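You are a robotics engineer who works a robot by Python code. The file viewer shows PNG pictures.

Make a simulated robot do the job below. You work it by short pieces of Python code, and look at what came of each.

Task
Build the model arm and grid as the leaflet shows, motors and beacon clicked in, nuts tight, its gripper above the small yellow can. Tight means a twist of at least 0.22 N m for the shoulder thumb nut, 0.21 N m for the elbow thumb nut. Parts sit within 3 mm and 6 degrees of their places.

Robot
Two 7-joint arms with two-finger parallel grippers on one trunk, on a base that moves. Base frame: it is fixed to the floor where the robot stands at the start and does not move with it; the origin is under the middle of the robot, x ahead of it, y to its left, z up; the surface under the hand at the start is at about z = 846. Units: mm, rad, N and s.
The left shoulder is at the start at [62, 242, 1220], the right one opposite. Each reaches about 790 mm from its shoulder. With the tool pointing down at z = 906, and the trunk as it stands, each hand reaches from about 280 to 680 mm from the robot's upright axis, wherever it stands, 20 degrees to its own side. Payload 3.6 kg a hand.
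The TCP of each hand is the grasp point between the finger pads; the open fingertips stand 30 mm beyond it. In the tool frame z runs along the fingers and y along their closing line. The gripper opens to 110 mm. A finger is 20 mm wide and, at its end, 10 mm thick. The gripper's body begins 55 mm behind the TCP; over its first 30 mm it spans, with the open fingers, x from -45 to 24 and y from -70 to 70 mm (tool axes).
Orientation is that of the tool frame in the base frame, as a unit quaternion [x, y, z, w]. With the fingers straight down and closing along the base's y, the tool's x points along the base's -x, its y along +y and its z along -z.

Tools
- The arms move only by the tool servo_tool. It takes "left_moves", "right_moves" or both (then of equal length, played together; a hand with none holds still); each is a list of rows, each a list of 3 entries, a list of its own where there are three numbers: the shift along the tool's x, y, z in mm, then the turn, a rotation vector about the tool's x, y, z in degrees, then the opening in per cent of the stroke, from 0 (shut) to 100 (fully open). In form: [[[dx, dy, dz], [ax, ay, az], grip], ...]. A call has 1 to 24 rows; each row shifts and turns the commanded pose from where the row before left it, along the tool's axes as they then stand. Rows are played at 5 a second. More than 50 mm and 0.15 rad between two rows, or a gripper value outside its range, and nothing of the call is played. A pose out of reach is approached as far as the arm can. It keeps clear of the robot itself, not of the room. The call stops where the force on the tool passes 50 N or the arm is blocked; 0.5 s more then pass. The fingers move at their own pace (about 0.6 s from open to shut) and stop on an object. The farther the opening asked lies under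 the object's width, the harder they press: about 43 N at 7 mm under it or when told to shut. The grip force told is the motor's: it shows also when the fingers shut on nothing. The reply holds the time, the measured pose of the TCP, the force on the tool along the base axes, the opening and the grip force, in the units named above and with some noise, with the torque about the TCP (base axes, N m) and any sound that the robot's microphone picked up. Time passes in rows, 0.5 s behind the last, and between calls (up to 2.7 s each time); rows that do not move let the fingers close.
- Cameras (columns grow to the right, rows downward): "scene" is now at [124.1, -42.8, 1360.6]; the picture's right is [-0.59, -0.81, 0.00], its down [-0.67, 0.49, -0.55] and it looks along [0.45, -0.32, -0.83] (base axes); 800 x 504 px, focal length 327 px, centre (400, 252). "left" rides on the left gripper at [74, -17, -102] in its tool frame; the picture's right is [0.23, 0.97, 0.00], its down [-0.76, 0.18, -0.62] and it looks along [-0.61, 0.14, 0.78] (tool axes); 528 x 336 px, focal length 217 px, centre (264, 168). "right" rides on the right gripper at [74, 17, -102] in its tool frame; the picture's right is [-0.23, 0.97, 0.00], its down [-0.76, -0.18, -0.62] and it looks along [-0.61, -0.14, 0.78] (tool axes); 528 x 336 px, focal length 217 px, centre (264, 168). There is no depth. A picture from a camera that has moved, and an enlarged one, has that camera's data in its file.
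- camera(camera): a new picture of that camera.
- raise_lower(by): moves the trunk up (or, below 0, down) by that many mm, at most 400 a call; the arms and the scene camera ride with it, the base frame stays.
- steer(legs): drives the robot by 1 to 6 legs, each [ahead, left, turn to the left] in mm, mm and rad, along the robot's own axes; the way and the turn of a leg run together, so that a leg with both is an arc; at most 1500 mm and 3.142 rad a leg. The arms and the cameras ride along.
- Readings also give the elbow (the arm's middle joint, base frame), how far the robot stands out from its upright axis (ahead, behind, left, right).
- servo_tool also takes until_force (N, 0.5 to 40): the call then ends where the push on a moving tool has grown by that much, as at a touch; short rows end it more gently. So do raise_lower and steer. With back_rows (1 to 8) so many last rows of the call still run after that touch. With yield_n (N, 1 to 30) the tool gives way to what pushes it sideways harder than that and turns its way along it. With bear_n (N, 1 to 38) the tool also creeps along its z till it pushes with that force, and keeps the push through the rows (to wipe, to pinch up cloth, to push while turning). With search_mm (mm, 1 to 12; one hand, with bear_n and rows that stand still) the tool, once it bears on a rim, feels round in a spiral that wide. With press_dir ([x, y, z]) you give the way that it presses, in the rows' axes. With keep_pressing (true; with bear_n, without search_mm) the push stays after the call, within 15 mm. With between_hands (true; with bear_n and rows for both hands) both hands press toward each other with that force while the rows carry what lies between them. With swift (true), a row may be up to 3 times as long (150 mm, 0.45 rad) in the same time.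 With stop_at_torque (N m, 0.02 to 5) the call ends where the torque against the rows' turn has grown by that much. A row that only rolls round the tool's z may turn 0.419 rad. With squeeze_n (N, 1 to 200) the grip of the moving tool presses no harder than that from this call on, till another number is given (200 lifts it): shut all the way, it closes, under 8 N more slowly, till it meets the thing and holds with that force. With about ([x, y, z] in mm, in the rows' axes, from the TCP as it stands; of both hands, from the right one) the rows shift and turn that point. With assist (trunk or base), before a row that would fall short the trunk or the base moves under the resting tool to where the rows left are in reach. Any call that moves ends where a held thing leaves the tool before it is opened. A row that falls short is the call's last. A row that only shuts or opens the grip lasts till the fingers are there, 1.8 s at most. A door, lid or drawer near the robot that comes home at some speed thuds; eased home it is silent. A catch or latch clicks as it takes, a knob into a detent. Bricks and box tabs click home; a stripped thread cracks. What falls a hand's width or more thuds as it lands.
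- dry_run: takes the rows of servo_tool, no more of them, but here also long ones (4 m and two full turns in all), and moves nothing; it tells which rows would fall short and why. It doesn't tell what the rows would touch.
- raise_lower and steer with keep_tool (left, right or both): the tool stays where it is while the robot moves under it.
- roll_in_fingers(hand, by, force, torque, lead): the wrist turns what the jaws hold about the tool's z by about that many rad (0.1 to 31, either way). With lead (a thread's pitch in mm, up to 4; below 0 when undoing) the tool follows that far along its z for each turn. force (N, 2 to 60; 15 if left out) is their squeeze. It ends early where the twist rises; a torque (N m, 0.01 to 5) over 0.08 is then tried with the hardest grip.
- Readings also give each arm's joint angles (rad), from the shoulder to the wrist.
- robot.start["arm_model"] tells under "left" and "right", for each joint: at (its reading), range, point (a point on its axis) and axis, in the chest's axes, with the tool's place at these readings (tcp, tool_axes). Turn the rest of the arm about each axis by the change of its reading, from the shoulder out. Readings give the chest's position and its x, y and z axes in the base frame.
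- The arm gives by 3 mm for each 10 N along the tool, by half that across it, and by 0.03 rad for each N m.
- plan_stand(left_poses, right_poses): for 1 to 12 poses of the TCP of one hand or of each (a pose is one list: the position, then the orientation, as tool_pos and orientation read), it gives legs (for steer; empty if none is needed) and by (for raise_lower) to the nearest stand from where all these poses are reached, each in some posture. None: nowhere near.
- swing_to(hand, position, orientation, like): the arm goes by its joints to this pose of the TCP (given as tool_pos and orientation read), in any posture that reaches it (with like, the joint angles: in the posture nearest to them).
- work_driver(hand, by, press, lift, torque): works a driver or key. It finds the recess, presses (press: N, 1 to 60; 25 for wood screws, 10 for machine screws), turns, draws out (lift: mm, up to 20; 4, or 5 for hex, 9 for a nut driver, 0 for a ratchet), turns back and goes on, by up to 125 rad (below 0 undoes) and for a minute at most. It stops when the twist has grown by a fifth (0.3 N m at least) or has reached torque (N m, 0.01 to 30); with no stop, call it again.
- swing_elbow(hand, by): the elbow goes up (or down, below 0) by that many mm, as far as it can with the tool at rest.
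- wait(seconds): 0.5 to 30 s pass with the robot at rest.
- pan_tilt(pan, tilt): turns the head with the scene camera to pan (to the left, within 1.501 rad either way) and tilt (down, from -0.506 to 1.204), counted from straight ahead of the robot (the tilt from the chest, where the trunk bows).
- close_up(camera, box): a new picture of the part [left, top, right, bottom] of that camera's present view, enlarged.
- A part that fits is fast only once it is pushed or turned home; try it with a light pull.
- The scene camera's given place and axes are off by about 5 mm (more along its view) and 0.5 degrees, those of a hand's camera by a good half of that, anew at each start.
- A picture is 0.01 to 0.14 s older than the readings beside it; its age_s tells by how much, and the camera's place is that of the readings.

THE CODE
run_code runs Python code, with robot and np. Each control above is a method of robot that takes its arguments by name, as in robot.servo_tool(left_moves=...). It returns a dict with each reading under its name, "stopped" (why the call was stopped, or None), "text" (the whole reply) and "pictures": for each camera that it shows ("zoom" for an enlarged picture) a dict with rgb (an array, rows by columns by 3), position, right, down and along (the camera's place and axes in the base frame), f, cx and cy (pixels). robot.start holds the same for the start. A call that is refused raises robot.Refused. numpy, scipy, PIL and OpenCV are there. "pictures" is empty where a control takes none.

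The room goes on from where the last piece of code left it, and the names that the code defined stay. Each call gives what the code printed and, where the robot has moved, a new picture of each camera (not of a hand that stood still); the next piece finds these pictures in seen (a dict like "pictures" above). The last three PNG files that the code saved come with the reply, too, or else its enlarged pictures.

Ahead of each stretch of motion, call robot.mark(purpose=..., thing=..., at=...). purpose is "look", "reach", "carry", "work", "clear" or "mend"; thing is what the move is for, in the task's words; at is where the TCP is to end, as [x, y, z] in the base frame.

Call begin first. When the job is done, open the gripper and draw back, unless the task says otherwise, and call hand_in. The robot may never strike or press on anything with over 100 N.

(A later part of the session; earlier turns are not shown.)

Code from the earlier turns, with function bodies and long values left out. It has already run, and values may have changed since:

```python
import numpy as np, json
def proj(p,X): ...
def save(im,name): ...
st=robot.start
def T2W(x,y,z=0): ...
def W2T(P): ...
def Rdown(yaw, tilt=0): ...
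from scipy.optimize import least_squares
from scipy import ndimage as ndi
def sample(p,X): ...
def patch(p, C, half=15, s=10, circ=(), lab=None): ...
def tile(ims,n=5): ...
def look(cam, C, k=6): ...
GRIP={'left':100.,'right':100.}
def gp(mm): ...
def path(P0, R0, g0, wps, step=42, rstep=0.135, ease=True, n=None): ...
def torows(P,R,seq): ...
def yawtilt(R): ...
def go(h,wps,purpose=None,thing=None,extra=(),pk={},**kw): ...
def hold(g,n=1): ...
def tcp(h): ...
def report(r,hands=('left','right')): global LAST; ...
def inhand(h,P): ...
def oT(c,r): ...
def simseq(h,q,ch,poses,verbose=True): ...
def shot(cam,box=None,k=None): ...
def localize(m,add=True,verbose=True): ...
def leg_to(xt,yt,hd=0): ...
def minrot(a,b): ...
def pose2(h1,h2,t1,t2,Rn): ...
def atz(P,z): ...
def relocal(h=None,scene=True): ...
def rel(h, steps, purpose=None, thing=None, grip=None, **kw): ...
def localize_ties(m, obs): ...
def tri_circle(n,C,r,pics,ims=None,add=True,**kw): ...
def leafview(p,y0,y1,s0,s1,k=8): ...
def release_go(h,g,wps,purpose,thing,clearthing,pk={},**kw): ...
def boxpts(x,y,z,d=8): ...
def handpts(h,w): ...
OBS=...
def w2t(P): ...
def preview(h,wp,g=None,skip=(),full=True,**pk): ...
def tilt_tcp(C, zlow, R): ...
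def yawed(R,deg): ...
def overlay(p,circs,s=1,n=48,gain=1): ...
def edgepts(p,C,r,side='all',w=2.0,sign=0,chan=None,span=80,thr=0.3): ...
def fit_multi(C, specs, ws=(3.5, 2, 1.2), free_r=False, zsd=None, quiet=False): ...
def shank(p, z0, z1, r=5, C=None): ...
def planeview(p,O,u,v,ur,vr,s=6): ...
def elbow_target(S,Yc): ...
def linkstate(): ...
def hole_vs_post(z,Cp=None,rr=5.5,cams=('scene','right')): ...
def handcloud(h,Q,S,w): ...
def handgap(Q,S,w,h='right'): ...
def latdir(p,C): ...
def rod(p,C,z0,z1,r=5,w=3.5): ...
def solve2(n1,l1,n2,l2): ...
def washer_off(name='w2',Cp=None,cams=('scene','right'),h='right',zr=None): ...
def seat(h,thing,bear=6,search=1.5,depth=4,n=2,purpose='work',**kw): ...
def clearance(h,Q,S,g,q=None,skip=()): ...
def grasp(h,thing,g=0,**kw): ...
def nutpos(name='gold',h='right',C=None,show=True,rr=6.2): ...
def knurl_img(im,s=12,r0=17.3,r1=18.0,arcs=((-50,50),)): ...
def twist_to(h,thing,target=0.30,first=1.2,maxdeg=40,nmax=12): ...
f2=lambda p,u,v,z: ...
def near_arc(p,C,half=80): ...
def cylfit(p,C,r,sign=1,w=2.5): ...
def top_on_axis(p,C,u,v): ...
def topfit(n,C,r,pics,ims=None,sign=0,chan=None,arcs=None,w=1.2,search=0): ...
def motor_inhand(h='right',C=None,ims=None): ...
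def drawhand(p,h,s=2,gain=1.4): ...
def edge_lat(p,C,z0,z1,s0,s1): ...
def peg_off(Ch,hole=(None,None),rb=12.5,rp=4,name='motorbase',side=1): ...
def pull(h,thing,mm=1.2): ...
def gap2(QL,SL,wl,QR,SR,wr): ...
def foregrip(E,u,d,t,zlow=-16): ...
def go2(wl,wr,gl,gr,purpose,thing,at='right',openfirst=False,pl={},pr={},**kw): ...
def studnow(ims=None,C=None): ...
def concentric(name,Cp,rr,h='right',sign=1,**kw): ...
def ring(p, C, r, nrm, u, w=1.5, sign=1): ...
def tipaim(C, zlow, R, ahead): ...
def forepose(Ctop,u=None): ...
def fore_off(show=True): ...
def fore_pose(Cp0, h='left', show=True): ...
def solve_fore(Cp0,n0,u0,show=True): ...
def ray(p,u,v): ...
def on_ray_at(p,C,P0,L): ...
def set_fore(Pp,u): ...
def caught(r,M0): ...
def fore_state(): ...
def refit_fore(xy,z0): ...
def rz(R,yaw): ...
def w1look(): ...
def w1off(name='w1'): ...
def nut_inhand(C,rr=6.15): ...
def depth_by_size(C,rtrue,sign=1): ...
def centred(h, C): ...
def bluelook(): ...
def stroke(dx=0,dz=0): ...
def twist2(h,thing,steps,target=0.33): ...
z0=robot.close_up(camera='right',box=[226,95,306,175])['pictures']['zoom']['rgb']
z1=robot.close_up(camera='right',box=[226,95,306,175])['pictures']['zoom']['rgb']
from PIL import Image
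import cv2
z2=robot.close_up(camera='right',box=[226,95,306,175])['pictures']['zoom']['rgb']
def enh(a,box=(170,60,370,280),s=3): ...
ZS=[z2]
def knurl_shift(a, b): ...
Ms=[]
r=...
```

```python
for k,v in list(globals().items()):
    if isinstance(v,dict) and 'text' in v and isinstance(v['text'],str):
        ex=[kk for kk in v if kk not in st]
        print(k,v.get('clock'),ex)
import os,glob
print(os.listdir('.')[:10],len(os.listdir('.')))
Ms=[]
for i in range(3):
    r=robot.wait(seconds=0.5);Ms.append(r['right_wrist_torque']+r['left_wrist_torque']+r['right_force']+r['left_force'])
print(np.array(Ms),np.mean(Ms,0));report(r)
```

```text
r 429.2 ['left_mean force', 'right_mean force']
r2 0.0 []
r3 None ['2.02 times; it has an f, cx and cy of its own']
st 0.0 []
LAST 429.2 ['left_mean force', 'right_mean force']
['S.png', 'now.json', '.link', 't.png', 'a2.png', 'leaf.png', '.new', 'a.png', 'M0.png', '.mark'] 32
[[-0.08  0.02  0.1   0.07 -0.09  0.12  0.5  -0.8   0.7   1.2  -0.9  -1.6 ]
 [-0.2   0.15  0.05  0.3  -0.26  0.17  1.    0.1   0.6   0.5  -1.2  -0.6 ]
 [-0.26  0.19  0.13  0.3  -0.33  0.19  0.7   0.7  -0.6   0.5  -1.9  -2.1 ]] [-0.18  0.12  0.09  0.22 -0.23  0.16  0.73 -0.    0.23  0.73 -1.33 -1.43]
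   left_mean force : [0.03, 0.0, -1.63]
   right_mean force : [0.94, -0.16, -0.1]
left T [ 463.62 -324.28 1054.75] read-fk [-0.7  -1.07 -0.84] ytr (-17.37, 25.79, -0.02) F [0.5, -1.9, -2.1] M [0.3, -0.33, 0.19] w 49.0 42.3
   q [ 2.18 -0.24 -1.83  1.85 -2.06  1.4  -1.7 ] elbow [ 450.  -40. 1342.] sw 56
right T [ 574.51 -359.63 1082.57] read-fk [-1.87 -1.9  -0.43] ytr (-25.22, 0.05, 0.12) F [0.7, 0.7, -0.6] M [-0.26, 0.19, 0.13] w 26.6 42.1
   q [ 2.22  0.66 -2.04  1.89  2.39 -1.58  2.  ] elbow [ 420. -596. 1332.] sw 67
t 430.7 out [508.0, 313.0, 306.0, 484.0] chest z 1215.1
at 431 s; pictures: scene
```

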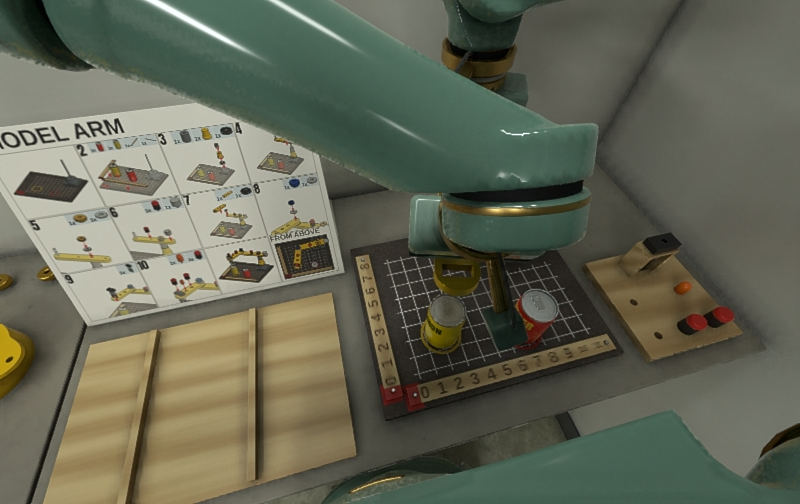

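```python
P,R=tcp('left');robot.mark(purpose='clear',thing='forearm',at=[float(v) for v in P])
r=robot.servo_tool(left_moves=hold(gp(54),3));GRIP['left']=gp(54);report(r)
Ms=[]
for i in range(2):
    r=robot.wait(seconds=0.5);Ms.append(r['right_wrist_torque']+r['left_wrist_torque']+r['right_force']+r['left_force'])
print(np.array(Ms),np.mean(Ms,0));report(r)
```

```text
left_mean force : [-0.28, -0.09, -0.47]
   right_mean force : [0.89, -0.59, -0.11]
left T [ 464.13 -324.76 1054.85] read-fk [-0.89 -0.77 -1.12] ytr (-17.32, 25.74, -0.02) F [0.7, 0.9, -0.2] M [0.04, 0.0, -0.01] w 53.8 0.0
   q [ 2.18 -0.24 -1.83  1.85 -2.06  1.4  -1.71] elbow [ 450.  -40. 1342.] sw 56
right T [ 574.46 -359.63 1082.59] read-fk [-1.78 -1.88 -0.47] ytr (-25.22, 0.05, 0.12) F [1.0, -0.2, -1.0] M [-0.07, -0.06, 0.15] w 26.6 42.2
   q [ 2.22  0.66 -2.04  1.89  2.39 -1.58  2.  ] elbow [ 420. -596. 1332.] sw 67
t 431.7 out [508.0, 313.0, 306.0, 484.0] chest z 1215.1
[[-0.01  0.    0.14  0.02  0.01 -0.01  1.5  -0.3  -0.6  -0.3  -0.1  -1.  ]
 [-0.04 -0.04  0.11 -0.01  0.   -0.02  0.7   0.    0.4   0.1   0.1   0.1 ]] [-0.03 -0.02  0.12  0.01  0.01 -0.01  1.1  -0.15 -0.1  -0.1   0.   -0.45]
   left_mean force : [-0.1, -0.21, -0.06]
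   right_mean force : [1.14, -0.33, -0.16]
left T [ 464.12 -324.76 1054.85] read-fk [-0.89 -0.77 -1.12] ytr (-17.32, 25.74, -0.02) F [0.1, 0.1, 0.1] M [-0.01, 0.0, -0.02] w 53.8 0.1
   q [ 2.18 -0.24 -1.83  1.85 -2.06  1.4  -1.71] elbow [ 450.  -40. 1342.] sw 56
right T [ 574.46 -359.63 1082.59] read-fk [-1.78 -1.88 -0.47] ytr (-25.22, 0.07, 0.12) F [0.7, 0.0, 0.4] M [-0.04, -0.04, 0.11] w 26.6 42.5
   q [ 2.22  0.66 -2.04  1.89  2.39 -1.58  2.  ] elbow [ 420. -596. 1332.] sw 67
t 432.7 out [508.0, 313.0, 306.0, 484.0] chest z 1215.1
at 433 s; pictures: scene, left
```

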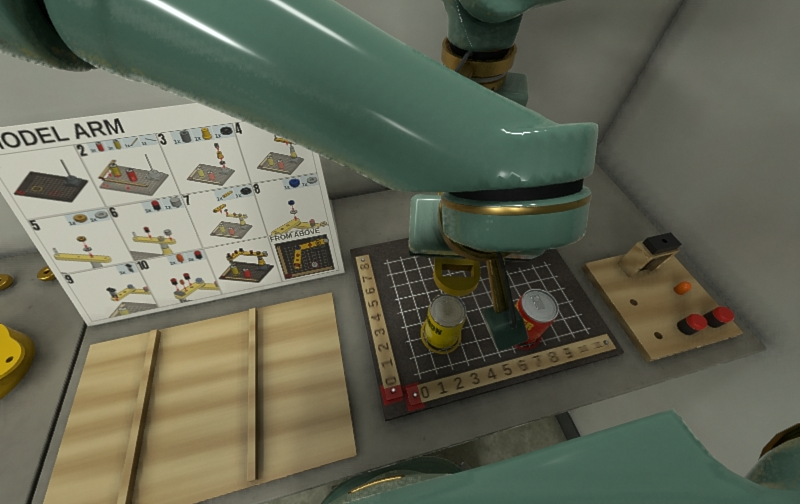

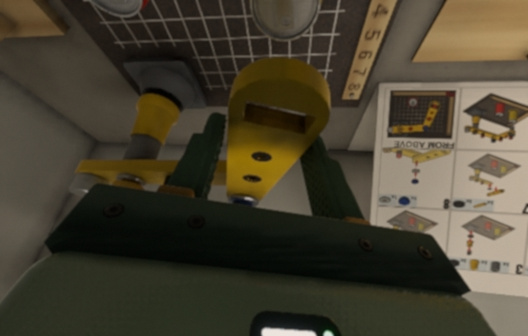

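```python
robot.mark(purpose='work',thing='elbow thumb nut',at=[float(v) for v in tcp('right')[0]])
ZS.append(robot.close_up(camera='right',box=[226,95,306,175])['pictures']['zoom']['rgb'])
for i in range(4):
    r=robot.servo_tool(right_moves=[[[0,0,0],[0,0,0.7],0.]]+hold(0.,4),stop_at_torque=0.4)
    ZS.append(robot.close_up(camera='right',box=[226,95,306,175])['pictures']['zoom']['rgb'])
    M=r['right_wrist_torque'][2];report(r,())
    print(i,yawtilt(tcp('right')[1]),r['right_wrist_torque'],r['left_wrist_torque'],r['right_force'],r['left_force'],r['right_gripper_width'],'slip',knurl_shift(ZS[-2],ZS[-1]))
    if M>=0.30 or r['stopped']: break
Ms=[]
for i in range(2):
    r=robot.wait(seconds=0.5);Ms.append(r['right_wrist_torque']+r['left_wrist_torque'])
print(np.array(Ms),np.mean(Ms,0));report(r)
```

```text
t 434.6 out [508.0, 313.0, 306.0, 484.0] chest z 1215.1
0 (-25.69, 0.09, 0.11) [0.0, 0.01, 0.3] [0.02, -0.01, -0.03] [1.6, -0.4, 0.3] [0.2, 0.1, 0.2] 26.6 slip 0.0
[[ 0.01 -0.06  0.24 -0.01  0.02  0.  ]
 [-0.02  0.03  0.22  0.    0.02  0.01]] [-0.01 -0.01  0.23 -0.01  0.02  0.01]
   left_mean force : [0.0, -0.1, 0.07]
   right_mean force : [1.07, -0.14, -0.06]
left T [ 464.17 -324.75 1054.85] read-fk [-0.97 -0.78 -1.12] ytr (-17.32, 25.74, -0.02) F [-0.5, 0.0, 0.4] M [0.0, 0.02, 0.01] w 53.8 0.0
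   q [ 2.18 -0.24 -1.83  1.85 -2.06  1.4  -1.71] elbow [ 450.  -40. 1342.] sw 56
right T [ 574.24 -359.69 1082.52] read-fk [-1.46 -1.69 -0.18] ytr (-25.81, 0.09, 0.11) F [0.4, 0.1, -0.5] M [-0.02, 0.03, 0.22] w 26.6 42.9
   q [ 2.22  0.66 -2.05  1.89  2.39 -1.58  2.01] elbow [ 420. -596. 1332.] sw 67
t 435.6 out [508.0, 313.0, 306.0, 484.0] chest z 1215.1
at 436 s; pictures: scene, 3248_zoom.png, 3250_zoom.png
```

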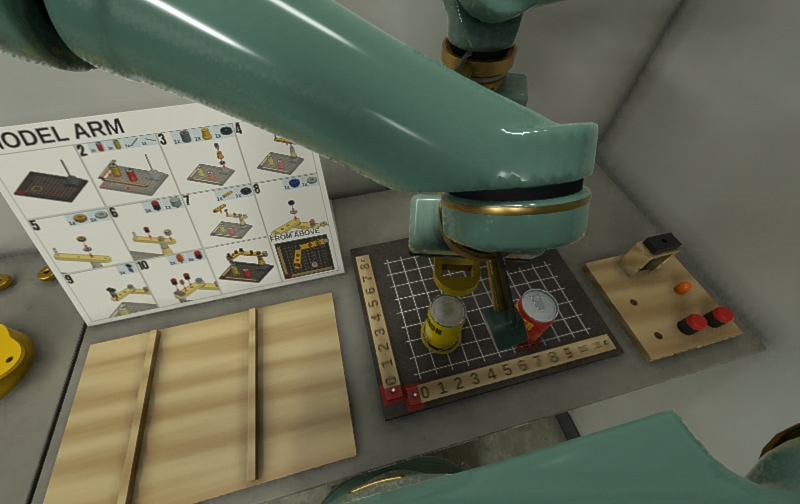

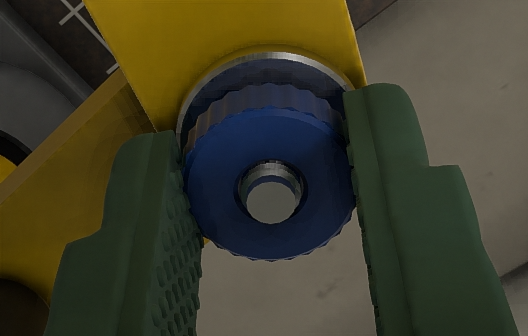

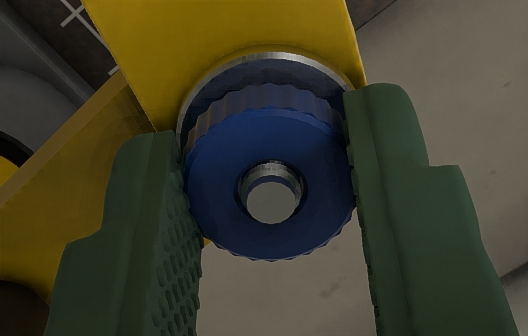

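```python
robot.mark(purpose='work',thing='elbow thumb nut',at=[float(v) for v in tcp('right')[0]])
r=robot.servo_tool(right_moves=[[[0,0,0],[0,0,1.0],0.] for _ in range(8)]+hold(0.,4),stop_at_torque=0.25)
ZS.append(robot.close_up(camera='right',box=[226,95,306,175])['pictures']['zoom']['rgb'])
report(r);print('slip',knurl_shift(ZS[-2],ZS[-1]))
Ms=[]
for i in range(2):
    r=robot.wait(seconds=0.5);Ms.append(r['right_wrist_torque']+r['left_wrist_torque'])
print(np.array(Ms),np.mean(Ms,0));report(r)
Image.fromarray(np.hstack([enh(z) for z in ZS[-3:]])).save('nutz.png')
```

```text
STOPPED: stopped in row 3 (right hand): the torque grew by the amount asked; the commanded pose is now the measured one
   stopped in row 3 (right hand) : the torque grew by the amount asked; the commanded pose is now the measured one
left T [ 463.68 -324.69 1055.01] read-fk [-0.83 -0.81 -1.25] ytr (-17.33, 25.76, -0.02) F [0.8, 0.1, -0.7] M [-0.03, -0.01, -0.02] w 53.8 0.1
   q [ 2.18 -0.24 -1.83  1.85 -2.06  1.4  -1.71] elbow [ 450.  -40. 1342.] sw 56
right T [ 574.6  -359.47 1082.71] read-fk [-1.37 -2.01 -0.52] ytr (-26.46, -0.05, 0.1) F [-1.5, 0.5, 1.4] M [0.0, 0.01, -0.09] w 26.7 42.7
   q [ 2.22  0.65 -2.05  1.89  2.4  -1.58  2.01] elbow [ 422. -596. 1335.] sw 67
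t 436.6 out [508.0, 313.0, 306.0, 484.0] chest z 1215.2
slip 1.2000000000000002
[[ 0.04 -0.02 -0.03  0.01 -0.01  0.  ]
 [ 0.03 -0.01 -0.03 -0.04 -0.03  0.04]] [ 0.04 -0.01 -0.03 -0.01 -0.02  0.02]
   left_mean force : [0.19, -0.16, 0.19]
   right_mean force : [-0.55, 0.24, 1.48]
left T [ 463.71 -324.63 1055.02] read-fk [-0.93 -0.75 -1.25] ytr (-17.32, 25.76, -0.02) F [-0.2, -0.6, -0.6] M [-0.04, -0.03, 0.04] w 53.8 0.2
   q [ 2.18 -0.24 -1.83  1.85 -2.06  1.4  -1.71] elbow [ 450.  -40. 1342.] sw 56
right T [ 574.67 -359.58 1082.73] read-fk [-1.51 -1.8  -0.55] ytr (-26.46, -0.04, 0.12) F [-0.6, -0.6, 1.5] M [0.03, -0.01, -0.03] w 26.7 43.0
   q [ 2.22  0.65 -2.05  1.89  2.4  -1.58  2.01] elbow [ 422. -596. 1335.] sw 67
t 437.6 out [508.0, 313.0, 306.0, 484.0] chest z 1215.2
at 438 s; pictures: scene, nutz.png
```

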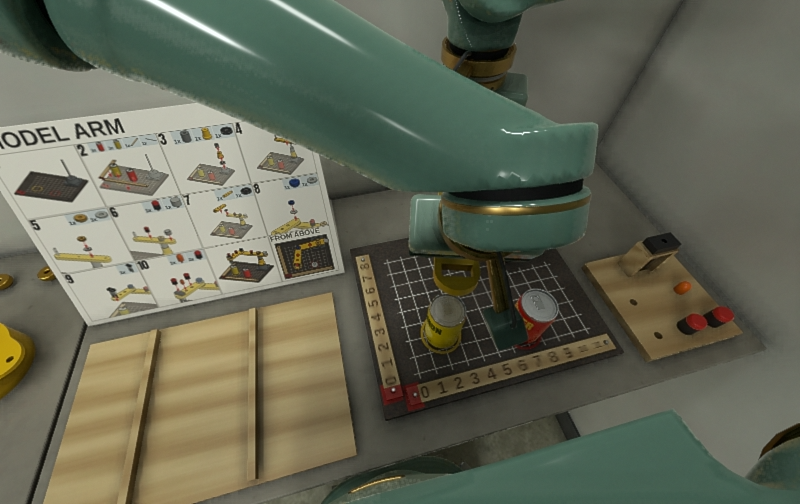

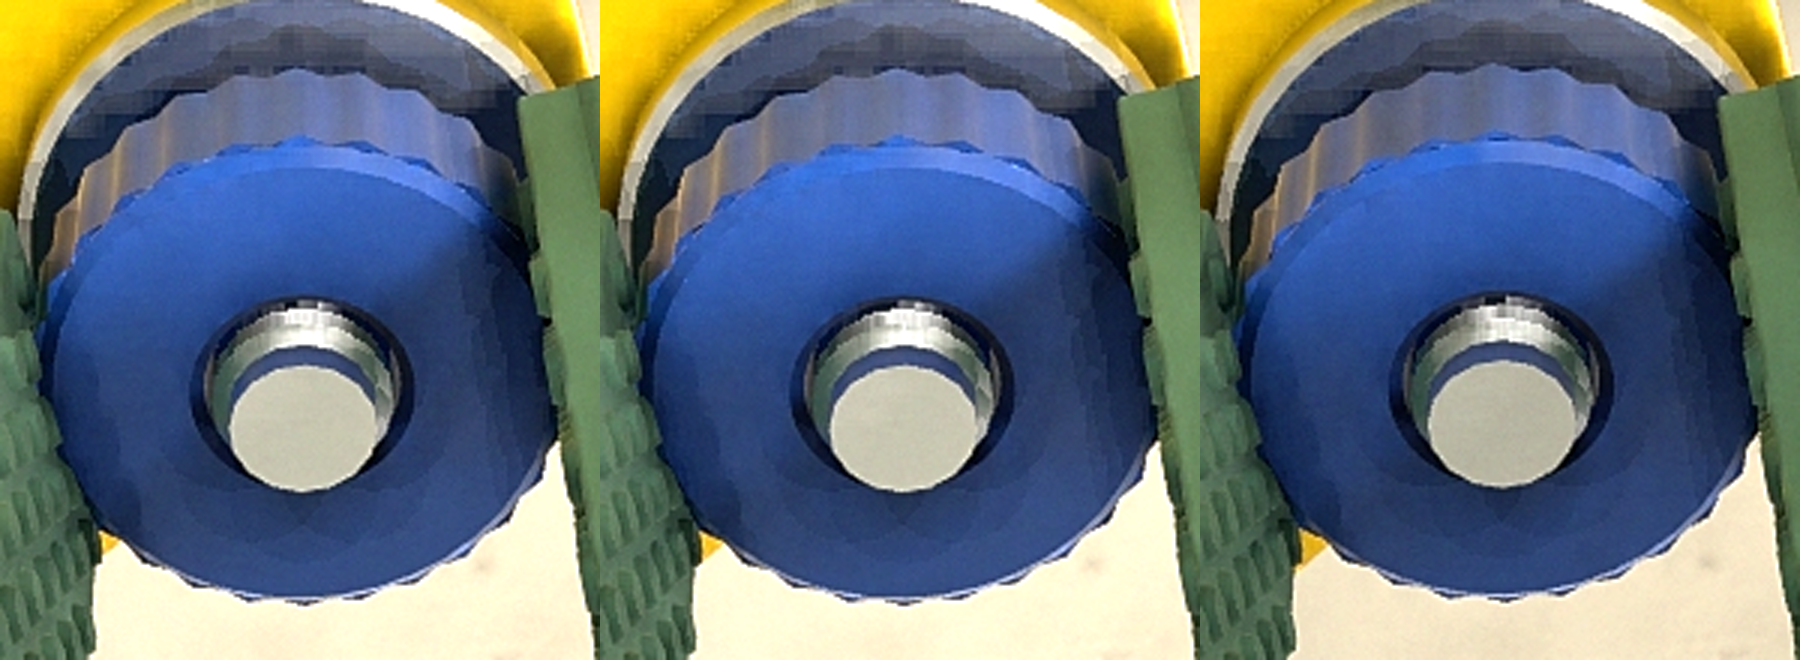

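```python
a=robot.close_up(camera='scene',box=[600,215,760,345])['pictures']['zoom']['rgb']
b=robot.close_up(camera='scene',box=[55,225,345,325])['pictures']['zoom']['rgb']
Image.fromarray(a).save('a.png');Image.fromarray(b).save('a2.png')
Pl,Rl=tcp('left');Pr,Rr=tcp('right')
wl=[(Pl-Rl[:,2]*35+[0,0,35],Rl,gp(70),30),(T2W(400,-60,1140),Rdown(-10,20),gp(70),0)]
wr=[(Pr+[0,0,40],Rr,gp(44),25),(T2W(500,-620,1120),Rdown(-5,0),gp(62),60),(T2W(474.4,-699.4,1000),Rdown(0,0),gp(62),0)]
print([k for k in OBS])
preview('left',wl,g=gp(66));preview('right',wr,g=gp(40))
```

```text
['post', 'dome', 'ycan', 'rcan', 'cone', 'spacer', 'm2', 'm3', 'beacon', 'stud', 'bwBig', 'coneF', 'link0', 'link1', 'link2', 'link3', 'link4', 'link5', 'link6', 'link7', 'link8', 'link9', 'link10', 'link11', 'link12', 'link13', 'link14', 'goldnut', 'motorU', 'cwU', 'bwU', 'stand0', 'stand1', 'stand2', 'stand3', 'stand4', 'stand5', 'fore0', 'fore1', 'fore2', 'fore3', 'fore4', 'fore5', 'fore6', 'fore7', 'fore8', 'fore9', 'fore10']
[ 459. -323. 1075.] [ 2.22 -0.22 -1.79  1.86 -2.03  1.43 -1.73] 0.0 [ 448.  -40. 1356.] 9 ('finger', 'fore8')
[ 451. -317. 1111.] [ 2.28 -0.18 -1.72  1.88 -1.96  1.47 -1.78] 0.0 [ 440.  -27. 1377.] 38 ('finger', 'fore9')
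[ 442. -284. 1124.] [ 2.31 -0.08 -1.69  2.   -1.94  1.5  -1.77] 0.0 [ 440.    2. 1389.] 51 ('finger', 'fore10')
[ 435. -248. 1127.] [ 2.32  0.02 -1.68  2.12 -1.93  1.51 -1.73] 0.0 [ 442.   35. 1395.] 53 ('finger', 'fore10')
[ 429. -211. 1129.] [ 2.34  0.13 -1.68  2.24 -1.92  1.52 -1.72] 0.0 [ 440.   69. 1398.] 69 ('finger', 'fore10')
[ 422. -174. 1132.] [ 2.35  0.25 -1.67  2.35 -1.9   1.53 -1.71] 0.0 [ 435.  104. 1399.] 96 ('finger', 'fore10')
[ 415. -137. 1135.] [ 2.36  0.37 -1.66  2.45 -1.87  1.55 -1.73] 0.0 [ 426.  142. 1398.] 127 ('finger', 'fore10')
[ 408. -100. 1137.] [ 2.93  0.29 -2.13  2.45 -1.29  0.92 -1.87] 28.6 [ 302.  123. 1497.] 161 ('finger', 'fore10')
[ 402.  -73. 1139.] [ 2.93  0.38 -2.16  2.45 -1.28  1.01 -1.99] 47.9 [ 300.  152. 1490.] 188 ('finger', 'fore10')
[ 400.  -60. 1140.] [ 2.93  0.43 -2.17  2.45 -1.28  1.06 -2.04] 56.0 [ 299.  166. 1485.] 200 ('finger', 'fore10')
10 left hand would fall short: row 5, 6, 7, 8, 9, 10 (row 5: the arm would meet the robot's body; short by 37.0 mm and 0.017 rad; the last pose is in reach with the trunk moved by -100.0 mm; with assist the robot looks for a place from which the rows are in reach)
[ 575. -360. 1105.] [ 2.27  0.65 -2.04  1.87  2.46 -1.62  2.01] 0.0 [ 414. -596. 1345.] 19 ('finger', 'stud')
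[ 566. -391. 1122.] [ 2.32  0.75 -2.04  1.91  2.5  -1.69  1.95] 0.0 [ 392. -621. 1346.] 27 ('finger', 'stud')
[ 554. -431. 1122.] [ 2.34  0.88 -2.06  1.97  2.49 -1.75  1.86] 0.0 [ 368. -651. 1334.] 44 ('finger', 'stud')
[ 543. -470. 1122.] [ 2.37  1.01 -2.07  2.    2.49 -1.83  1.77] 0.0 [ 340. -677. 1319.] 42 ('finger', 'motorU')
[ 532. -510. 1121.] [ 2.4   1.14 -2.09  2.02  2.5  -1.91  1.67] 0.0 [ 312. -699. 1302.] 52 ('finger', 'motorU')
[ 520. -550. 1121.] [ 2.43  1.26 -2.1   2.02  2.51 -2.01  1.57] 0.0 [ 284. -715. 1283.] 41 ('elbow', 'right wall')
[ 509. -589. 1117.] [ 2.45  1.37 -2.11  2.    2.51 -2.11  1.46] 0.0 [ 258. -727. 1262.] 29 ('elbow', 'right wall')
[ 498. -625. 1101.] [ 2.44  1.48 -2.11  1.98  2.47 -2.16  1.32] 0.0 [ 235. -734. 1239.] 22 ('elbow', 'right wall')
[ 490. -652. 1071.] [ 2.4   1.56 -2.13  1.97  2.36 -2.12  1.18] 0.0 [ 216. -738. 1219.] 18 ('elbow', 'right wall')
[ 482. -675. 1037.] [ 2.36  1.62 -2.17  1.94  2.24 -2.03  1.03] 0.0 [ 201. -739. 1205.] 17 ('elbow', 'right wall')
[ 477. -692. 1012.] [ 2.34  1.66 -2.21  1.91  2.16 -1.95  0.91] 0.0 [ 191. -739. 1196.] 17 ('elbow', 'right wall')
[ 474. -699. 1000.] [ 2.33  1.68 -2.23  1.9   2.12 -1.91  0.85] 0.0 [ 188. -739. 1193.] 17 ('elbow', 'right wall')
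12 every row is in reach
at 438 s; pictures: scene, a.png, a2.png
```

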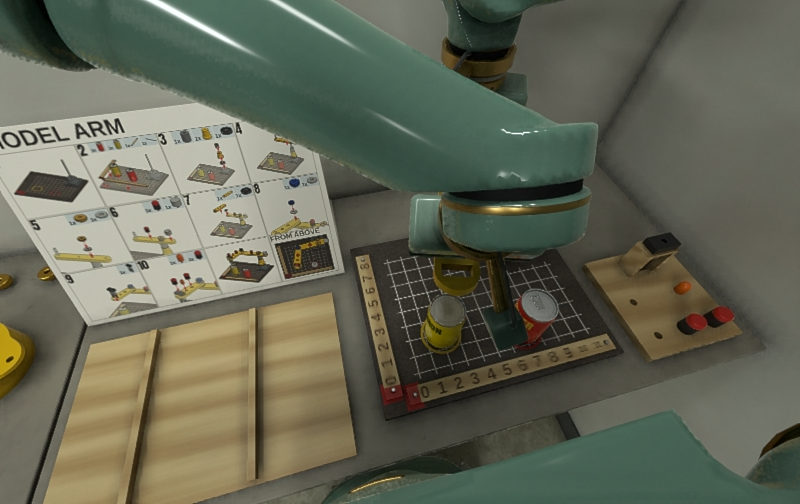

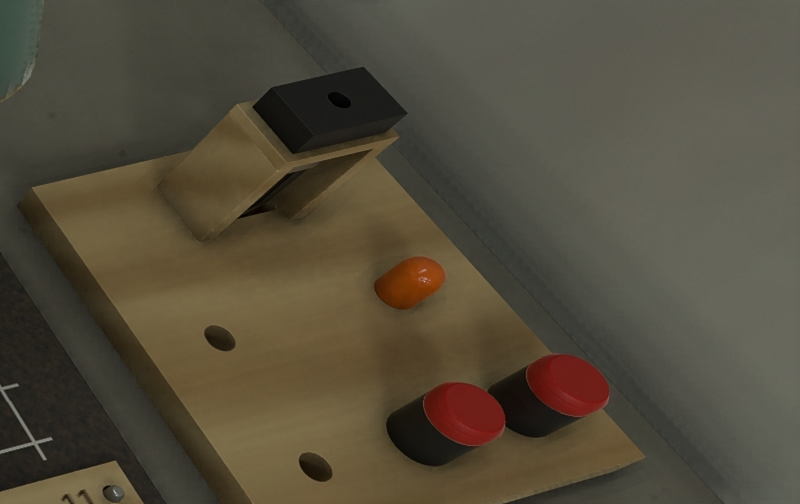

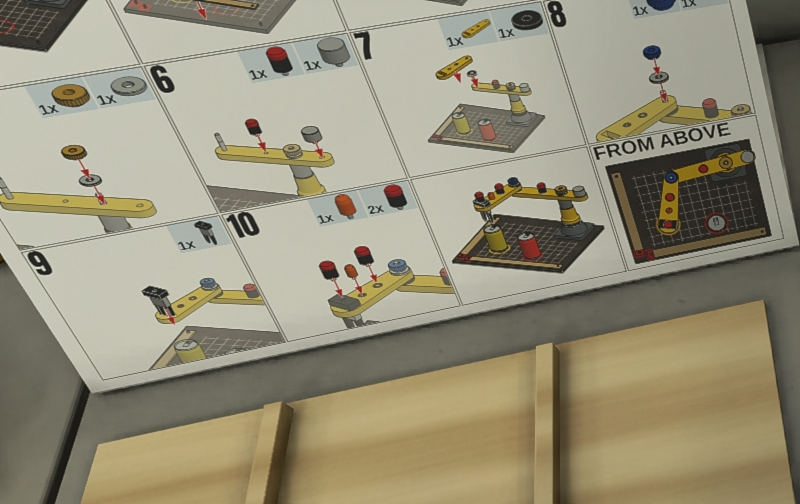

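```python
for (mid,end,yaw,tilt) in [((470,-240,1090),(470,-30,1040),-10,15),((480,-240,1085),(480,0,1030),-5,10),((470,-240,1085),(460,30,1020),0,10)]:
    wl=[(Pl+T2W(-6,2,42),Rl,gp(70),25),(T2W(*mid),None,gp(70),50),(T2W(*end),Rdown(yaw,tilt),gp(70),0)]
    print(mid,end);preview('left',wl,g=gp(66),full=(yaw==-5))
```

```text
(470, -240, 1090) (470, -30, 1040)
10 every row is in reach
(480, -240, 1085) (480, 0, 1030)
[ 461. -324. 1076.] [ 2.22 -0.22 -1.79  1.85 -2.02  1.42 -1.74] 0.0 [ 449.  -39. 1356.] 9 ('finger', 'fore8')
[ 464. -298. 1093.] [ 2.25 -0.13 -1.77  1.94 -2.    1.43 -1.76] 0.0 [ 450.  -11. 1370.] 20 ('finger', 'fore10')
[ 473. -261. 1088.] [ 2.25 -0.02 -1.81  2.05 -2.04  1.41 -1.75] 0.0 [ 456.   23. 1371.] 15 ('finger', 'fore9')
[ 479. -225. 1081.] [ 2.24  0.09 -1.84  2.14 -2.06  1.39 -1.74] 0.0 [ 459.   58. 1369.] 31 ('finger', 'fore9')
[ 480. -188. 1073.] [ 2.23  0.2  -1.88  2.22 -2.05  1.38 -1.75] 0.0 [ 459.   92. 1364.] 64 ('finger', 'fore10')
[ 480. -151. 1065.] [ 2.22  0.31 -1.92  2.29 -2.04  1.37 -1.77] 0.0 [ 456.  127. 1359.] 97 ('finger', 'fore10')
[ 480. -114. 1056.] [ 2.22  0.43 -1.97  2.35 -2.04  1.36 -1.81] 0.0 [ 448.  163. 1352.] 131 ('body', 'fore10')
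[ 480.  -77. 1048.] [ 2.23  0.55 -2.03  2.39 -2.03  1.35 -1.87] 0.0 [ 434.  198. 1344.] 160 ('body', 'fore10')
[ 480.  -41. 1039.] [ 2.24  0.67 -2.1   2.42 -2.02  1.35 -1.95] 0.0 [ 417.  232. 1336.] 160 ('finger', 'leaflet')
[ 480.  -13. 1033.] [ 2.26  0.77 -2.15  2.43 -2.01  1.35 -2.02] 0.0 [ 401.  255. 1329.] 158 ('finger', 'leaflet')
[ 480.    0. 1030.] [ 2.27  0.81 -2.18  2.43 -2.01  1.35 -2.06] 0.0 [ 392.  266. 1325.] 157 ('finger', 'leaflet')
11 every row is in reach
(470, -240, 1085) (460, 30, 1020)
11 every row is in reach
at 438 s; pictures: scene
```

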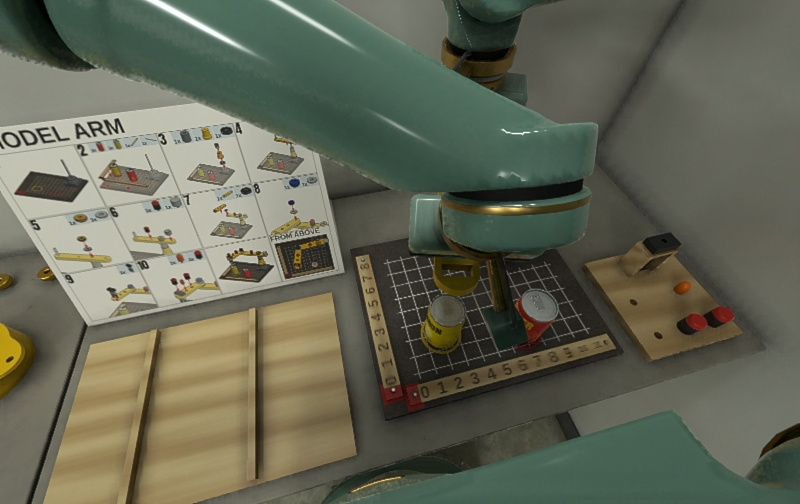

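```python
wl=[(Pl+T2W(-8,2,48),Rl,gp(70),22),(T2W(472,-240,1096),None,gp(70),50),(T2W(475,-20,1040),Rdown(-8,12),gp(70),0)]
wr=[(Pr+[0,0,42],Rr,gp(44),22),(T2W(505,-620,1120),Rdown(-5,0),gp(62),60),(T2W(474.4,-699.4,1000),Rdown(0,0),gp(62),0)]
sl=path(Pl,Rl,gp(66),wl);sr=path(Pr,Rr,gp(40),wr);n=max(len(sl),len(sr));sl=path(Pl,Rl,gp(66),wl,n=n);sr=path(Pr,Rr,gp(40),wr,n=n)
for a,b in zip(sl,sr): print(W2T(a[0]).round(),W2T(b[0]).round())
print(robot.dry_run(left_moves=torows(Pl,Rl,sl),right_moves=torows(Pr,Rr,sr))['text'])
```

```text
[ 461. -324. 1073.] [ 575. -360. 1106.]
[ 458. -312. 1100.] [ 567. -389. 1124.]
[ 464. -279. 1099.] [ 556. -429. 1123.]
[ 469. -247. 1095.] [ 545. -469. 1123.]
[ 472. -215. 1089.] [ 535. -509. 1122.]
[ 473. -183. 1081.] [ 524. -549. 1121.]
[ 473. -151. 1073.] [ 513. -589. 1118.]
[ 474. -119. 1065.] [ 502. -625. 1101.]
[ 474.  -87. 1057.] [ 493. -652. 1071.]
[ 475.  -55. 1049.] [ 484. -675. 1037.]
[ 475.  -31. 1043.] [ 477. -692. 1012.]
[ 475.  -20. 1040.] [ 474. -699. 1000.]
every row is in reach
at 438 s; pictures: scene
```

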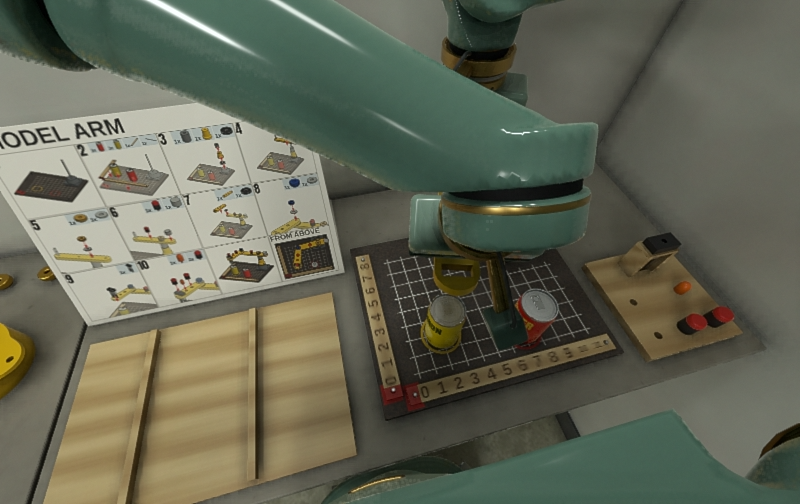

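```python
g=[round(gap2(a[0],a[1],a[2]*1.1,b[0],b[1],b[2]*1.1)) for a,b in zip(sl,sr)];print(g)
assert min(g)>12
r=go2(wl,wr,gp(66),gp(40),'reach','gripper',openfirst=True)
```

```text
[32, 33, 42, 98, 161, 226, 295, 362, 421, 476, 517, 536]
left T [ 476.84  -20.3  1040.77] read-fk [-0.67 -0.83  1.43] ytr (-8.0, 11.98, 0.08) F [0.2, 0.3, -0.6] M [0.0, -0.01, 0.0] w 70.1 0.1
   q [ 2.27  0.75 -2.13  2.44 -2.01  1.35 -2.03] elbow [ 402.  253. 1332.] sw 65
right T [ 477.28 -698.93  998.09] read-fk [-1.32 -1.42 -1.37] ytr (0.22, 0.19, -0.07) F [0.5, 0.8, -0.4] M [-0.01, 0.01, 0.01] w 62.2 0.0
   q [ 2.22  1.66 -2.14  1.89  2.11 -1.87  0.83] elbow [ 190. -744. 1198.] sw 90
t 441.5 out [416.0, 313.0, 510.0, 616.0] chest z 1215.1
   off aim left [ 1.84 -0.3   0.77] [ 0.08 -0.01 -0.  ]
   off aim right [ 2.88  0.47 -1.91] [-0.1  -0.18  0.22]
at 442 s; pictures: scene, right, left
```

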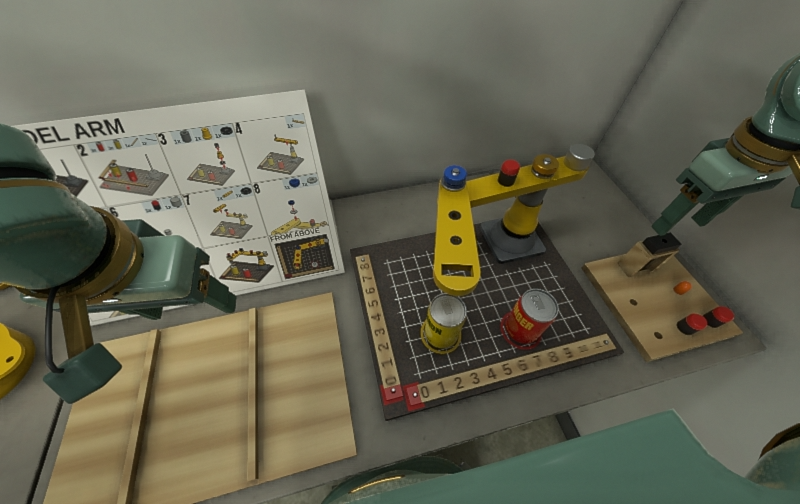

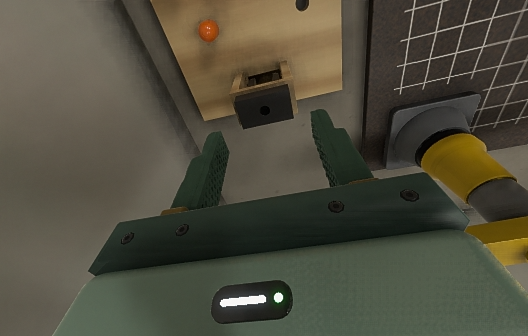

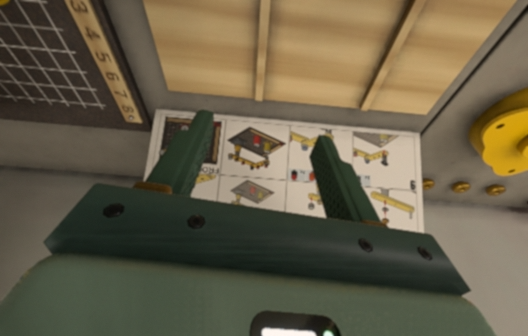

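```python
G=T2W(474.4,-699.4,933.5);SL=T2W(439.6,-317.8,1042)
pR=look('right',G-[0,0,15],3.5);pS=look('scene',SL,6)
save(np.clip(cv2.resize(pR['rgb'],None,fx=2,fy=2,interpolation=cv2.INTER_CUBIC)*1.7,0,255).astype(np.uint8),'a.png');save(pS,'b.png')
```

```text
at 442 s; pictures: a.png, b.png
```

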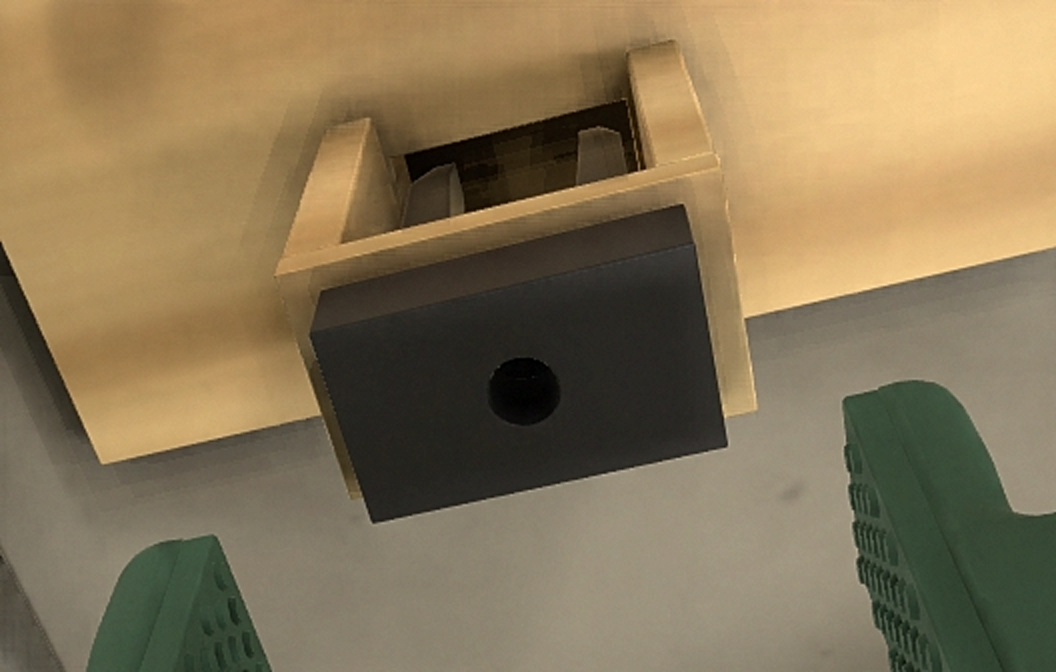

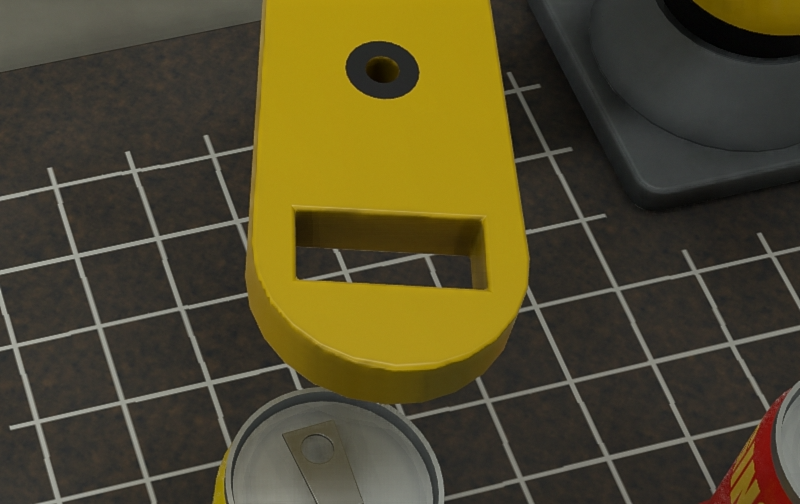

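```python
relocal('right')
pR=look('right',G,6);pS=look('scene',G,6);pS2=look('scene',SL,6)
def rectfit(p,C,a,b,az,w=1.5,sign=0,sides=(0,1,2,3),it=3,chan=None):
    # horizontal rectangle: a along azimuth az (table), b across; returns centre, a, b, az
    C=np.array(C,float)
    for k in range(it):
        u=T2W(np.cos(np.radians(az)),np.sin(np.radians(az)),0);v=np.cross([0,0,1.],u);pts=[]
        for s,(n,t,hn,ht) in enumerate([(u,v,a/2,b/2),(v,u,b/2,a/2),(-u,v,a/2,b/2),(-v,u,b/2,a/2)]):
            if s not in sides: continue
            T=np.linspace(-ht+1.5,ht-1.5,20);S=np.arange(hn-w,hn+w,0.05)
            X=C+T[:,None,None]*t+S[None,:,None]*n
            im=sample(p,X).astype(float)
            if chan is not None: im=(im@np.array(chan,float))[...,None]
            g=ndi.gaussian_filter1d(im,3,axis=1,order=1,mode='nearest');gg=np.linalg.norm(g,axis=2) if sign==0 else sign*g.sum(2)
            i=gg.argmax(1);pts+=[(s,X[j,i[j]]) for j in range(20) if 1<i[j]<len(S)-2]
        def f(x):
            u=T2W(np.cos(np.radians(x[4])),np.sin(np.radians(x[4])),0);v=np.cross([0,0,1.],u);c=np.r_[x[:2],C[2]]
            return np.r_[[(X-c)@[u,v,-u,-v][s]-[x[2],x[3],x[2],x[3]][s]/2 for s,X in pts],0.01*(x[2]-a),0.01*(x[3]-b)]
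        s_=least_squares(f,[C[0],C[1],a,b,az],loss='cauchy',f_scale=0.15);C[:2]=s_.x[:2];a,b,az=s_.x[2:];w=max(w*0.6,0.6)
    return C,a,b,az,float(np.median(abs(s_.fun)))
def rectpts(C,a,b,az,n=12):
    u=T2W(np.cos(np.radians(az)),np.sin(np.radians(az)),0);v=np.cross([0,0,1.],u);t=np.linspace(-1,1,n)[:,None]
    return np.vstack([C+u*a/2+t*v*b/2,C-u*a/2+t*v*b/2,C+v*b/2+t*u*a/2,C-v*b/2+t*u*a/2])
def dots(p,X,s=1,gain=1,col=(0,255,255),im=None):
    if im is None: im=cv2.resize(np.clip(p['rgb'].astype(np.float32)*gain,0,255).astype(np.uint8),None,fx=s,fy=s,interpolation=cv2.INTER_CUBIC)
    for u,v in proj(p,X)*s:
        if 0<=u<im.shape[1] and 0<=v<im.shape[0]: cv2.circle(im,(int(u),int(v)),1,col,-1)
    return im
ims=[]
Hc=topfit('headhole',G,4.3,[pR,pS],ims,sign=1,search=3)
for p in (pR,pS):
    f=rectfit(p,Hc,25.6,45.6,0);print(W2T(f[0]),np.round(f[1:],2));ims.append(np.clip(patch(p,Hc,30,8)*1.8,0,255).astype(np.uint8))
save(tile(ims,4),'a.png')
fs=rectfit(pS2,SL,16,35.5,163,sign=1);print('slot',W2T(fs[0]),np.round(fs[1:],2))
save(dots(pS2,rectpts(*fs[:4]),s=1.5,gain=1.3),'b.png')
```

```text
scene 57 pts; dp [ 0.33 -0.2   0.03] [-0.03 -0.01  0.  ] rms 0.23
right 21 pts; dp [-0.12 -0.04 -1.17] [0.02 0.1  0.01] rms 0.19
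headhole [(array([ 474.75, -699.88]), np.float64(4.31), 0.05), (array([ 474.64, -699.8 ]), np.float64(4.28), 0.05)] tri [ 474.73 -699.89  933.45] [0.05 0.05]
[ 474.64 -699.85  933.45] [25.92 45.82  0.32  0.  ]
[ 474.54 -699.68  933.45] [25.85 45.78  0.37  0.04]
slot [ 440.51 -316.52 1042.  ] [ 15.48  35.36 162.37   0.04]
at 442 s; pictures: a.png, b.png
```

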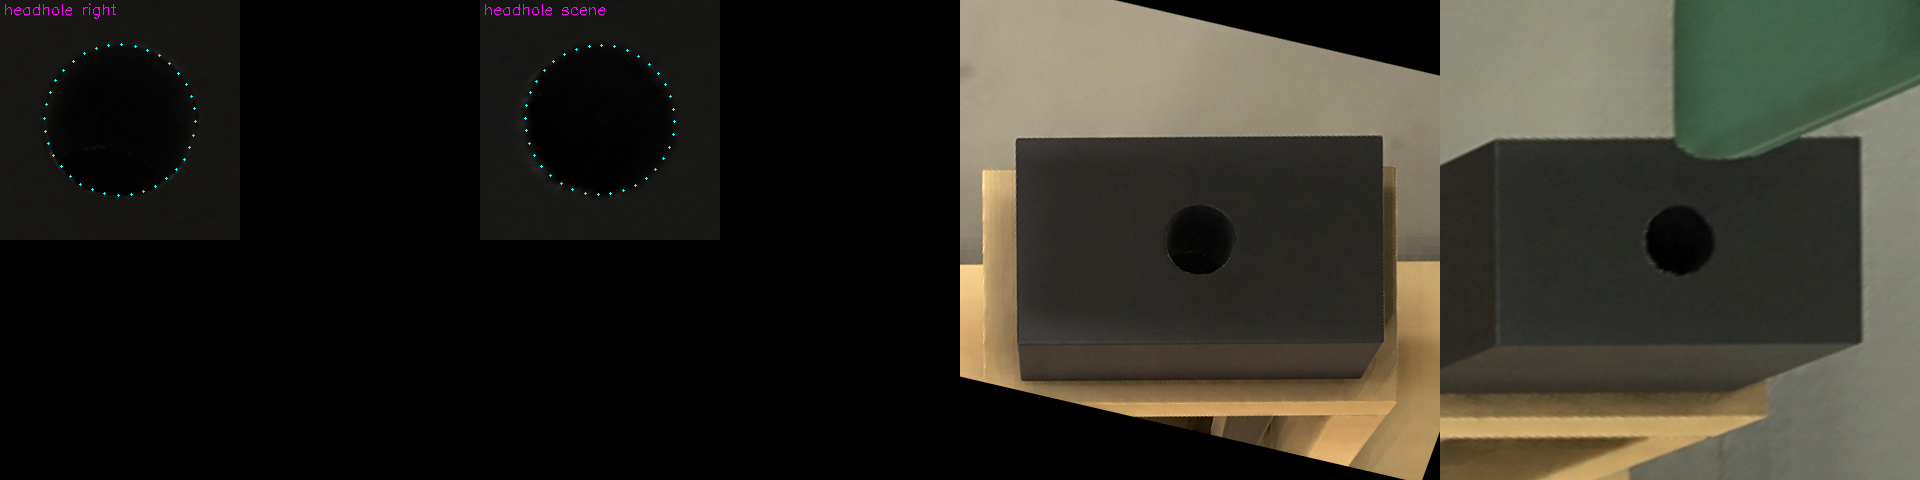

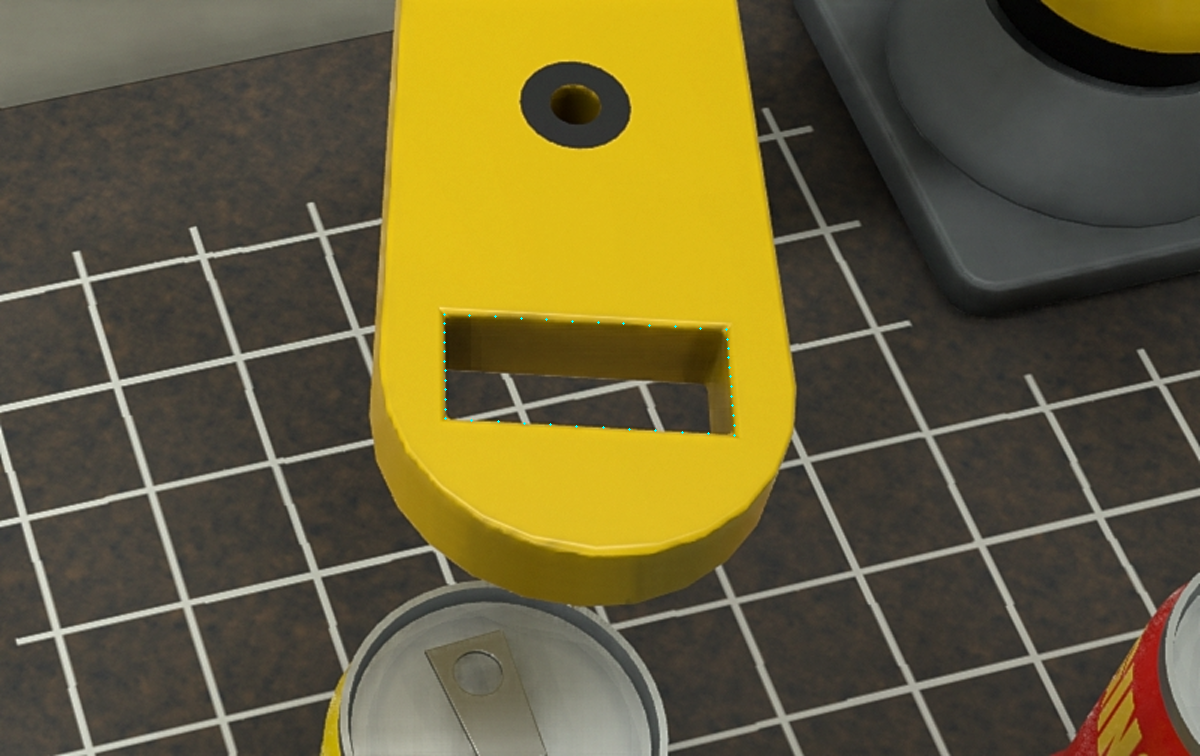

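```python
G=T2W(474.7,-699.85,933.45)
r=go('right',[(atz(G,953.0),Rdown(0.35,0),gp(58),0)],'reach','gripper',pk=dict(step=22))
relocal('right',scene=False)
pR=look('right',G,5);f=rectfit(pR,G,25.9,45.8,0.3);print(W2T(f[0]),np.round(f[1:],2),'in hand',inhand('right',f[0]))
save(np.clip(cv2.resize(pR['rgb'],None,fx=2,fy=2,interpolation=cv2.INTER_CUBIC)*1.7,0,255).astype(np.uint8),'a.png');save(look('scene',G,6),'b.png')
```

```text
right T [ 473.86 -700.32  951.9 ] read-fk [1.67 0.01 1.1 ] ytr (0.15, -0.28, 0.01) F [-0.2, 0.2, 0.4] M [0.0, 0.02, -0.01] w 57.9 0.0
   q [ 2.1   1.63 -2.21  1.85  1.97 -1.63  0.72] elbow [ 192. -738. 1207.] sw 82
t 442.9 out [414.0, 313.0, 509.0, 615.0] chest z 1220.9
   off aim [-0.84 -0.47 -1.1 ] [ 0.05  0.27 -0.2 ]
right 11 pts; dp [ 0.07 -0.15 -0.52] [0.02 0.03 0.01] rms 0.19
[ 474.64 -700.01  933.45] [25.42 46.42  0.31  0.01] in hand [-1.3   0.04 18.74]
at 443 s; pictures: scene, right, a.png, b.png
```

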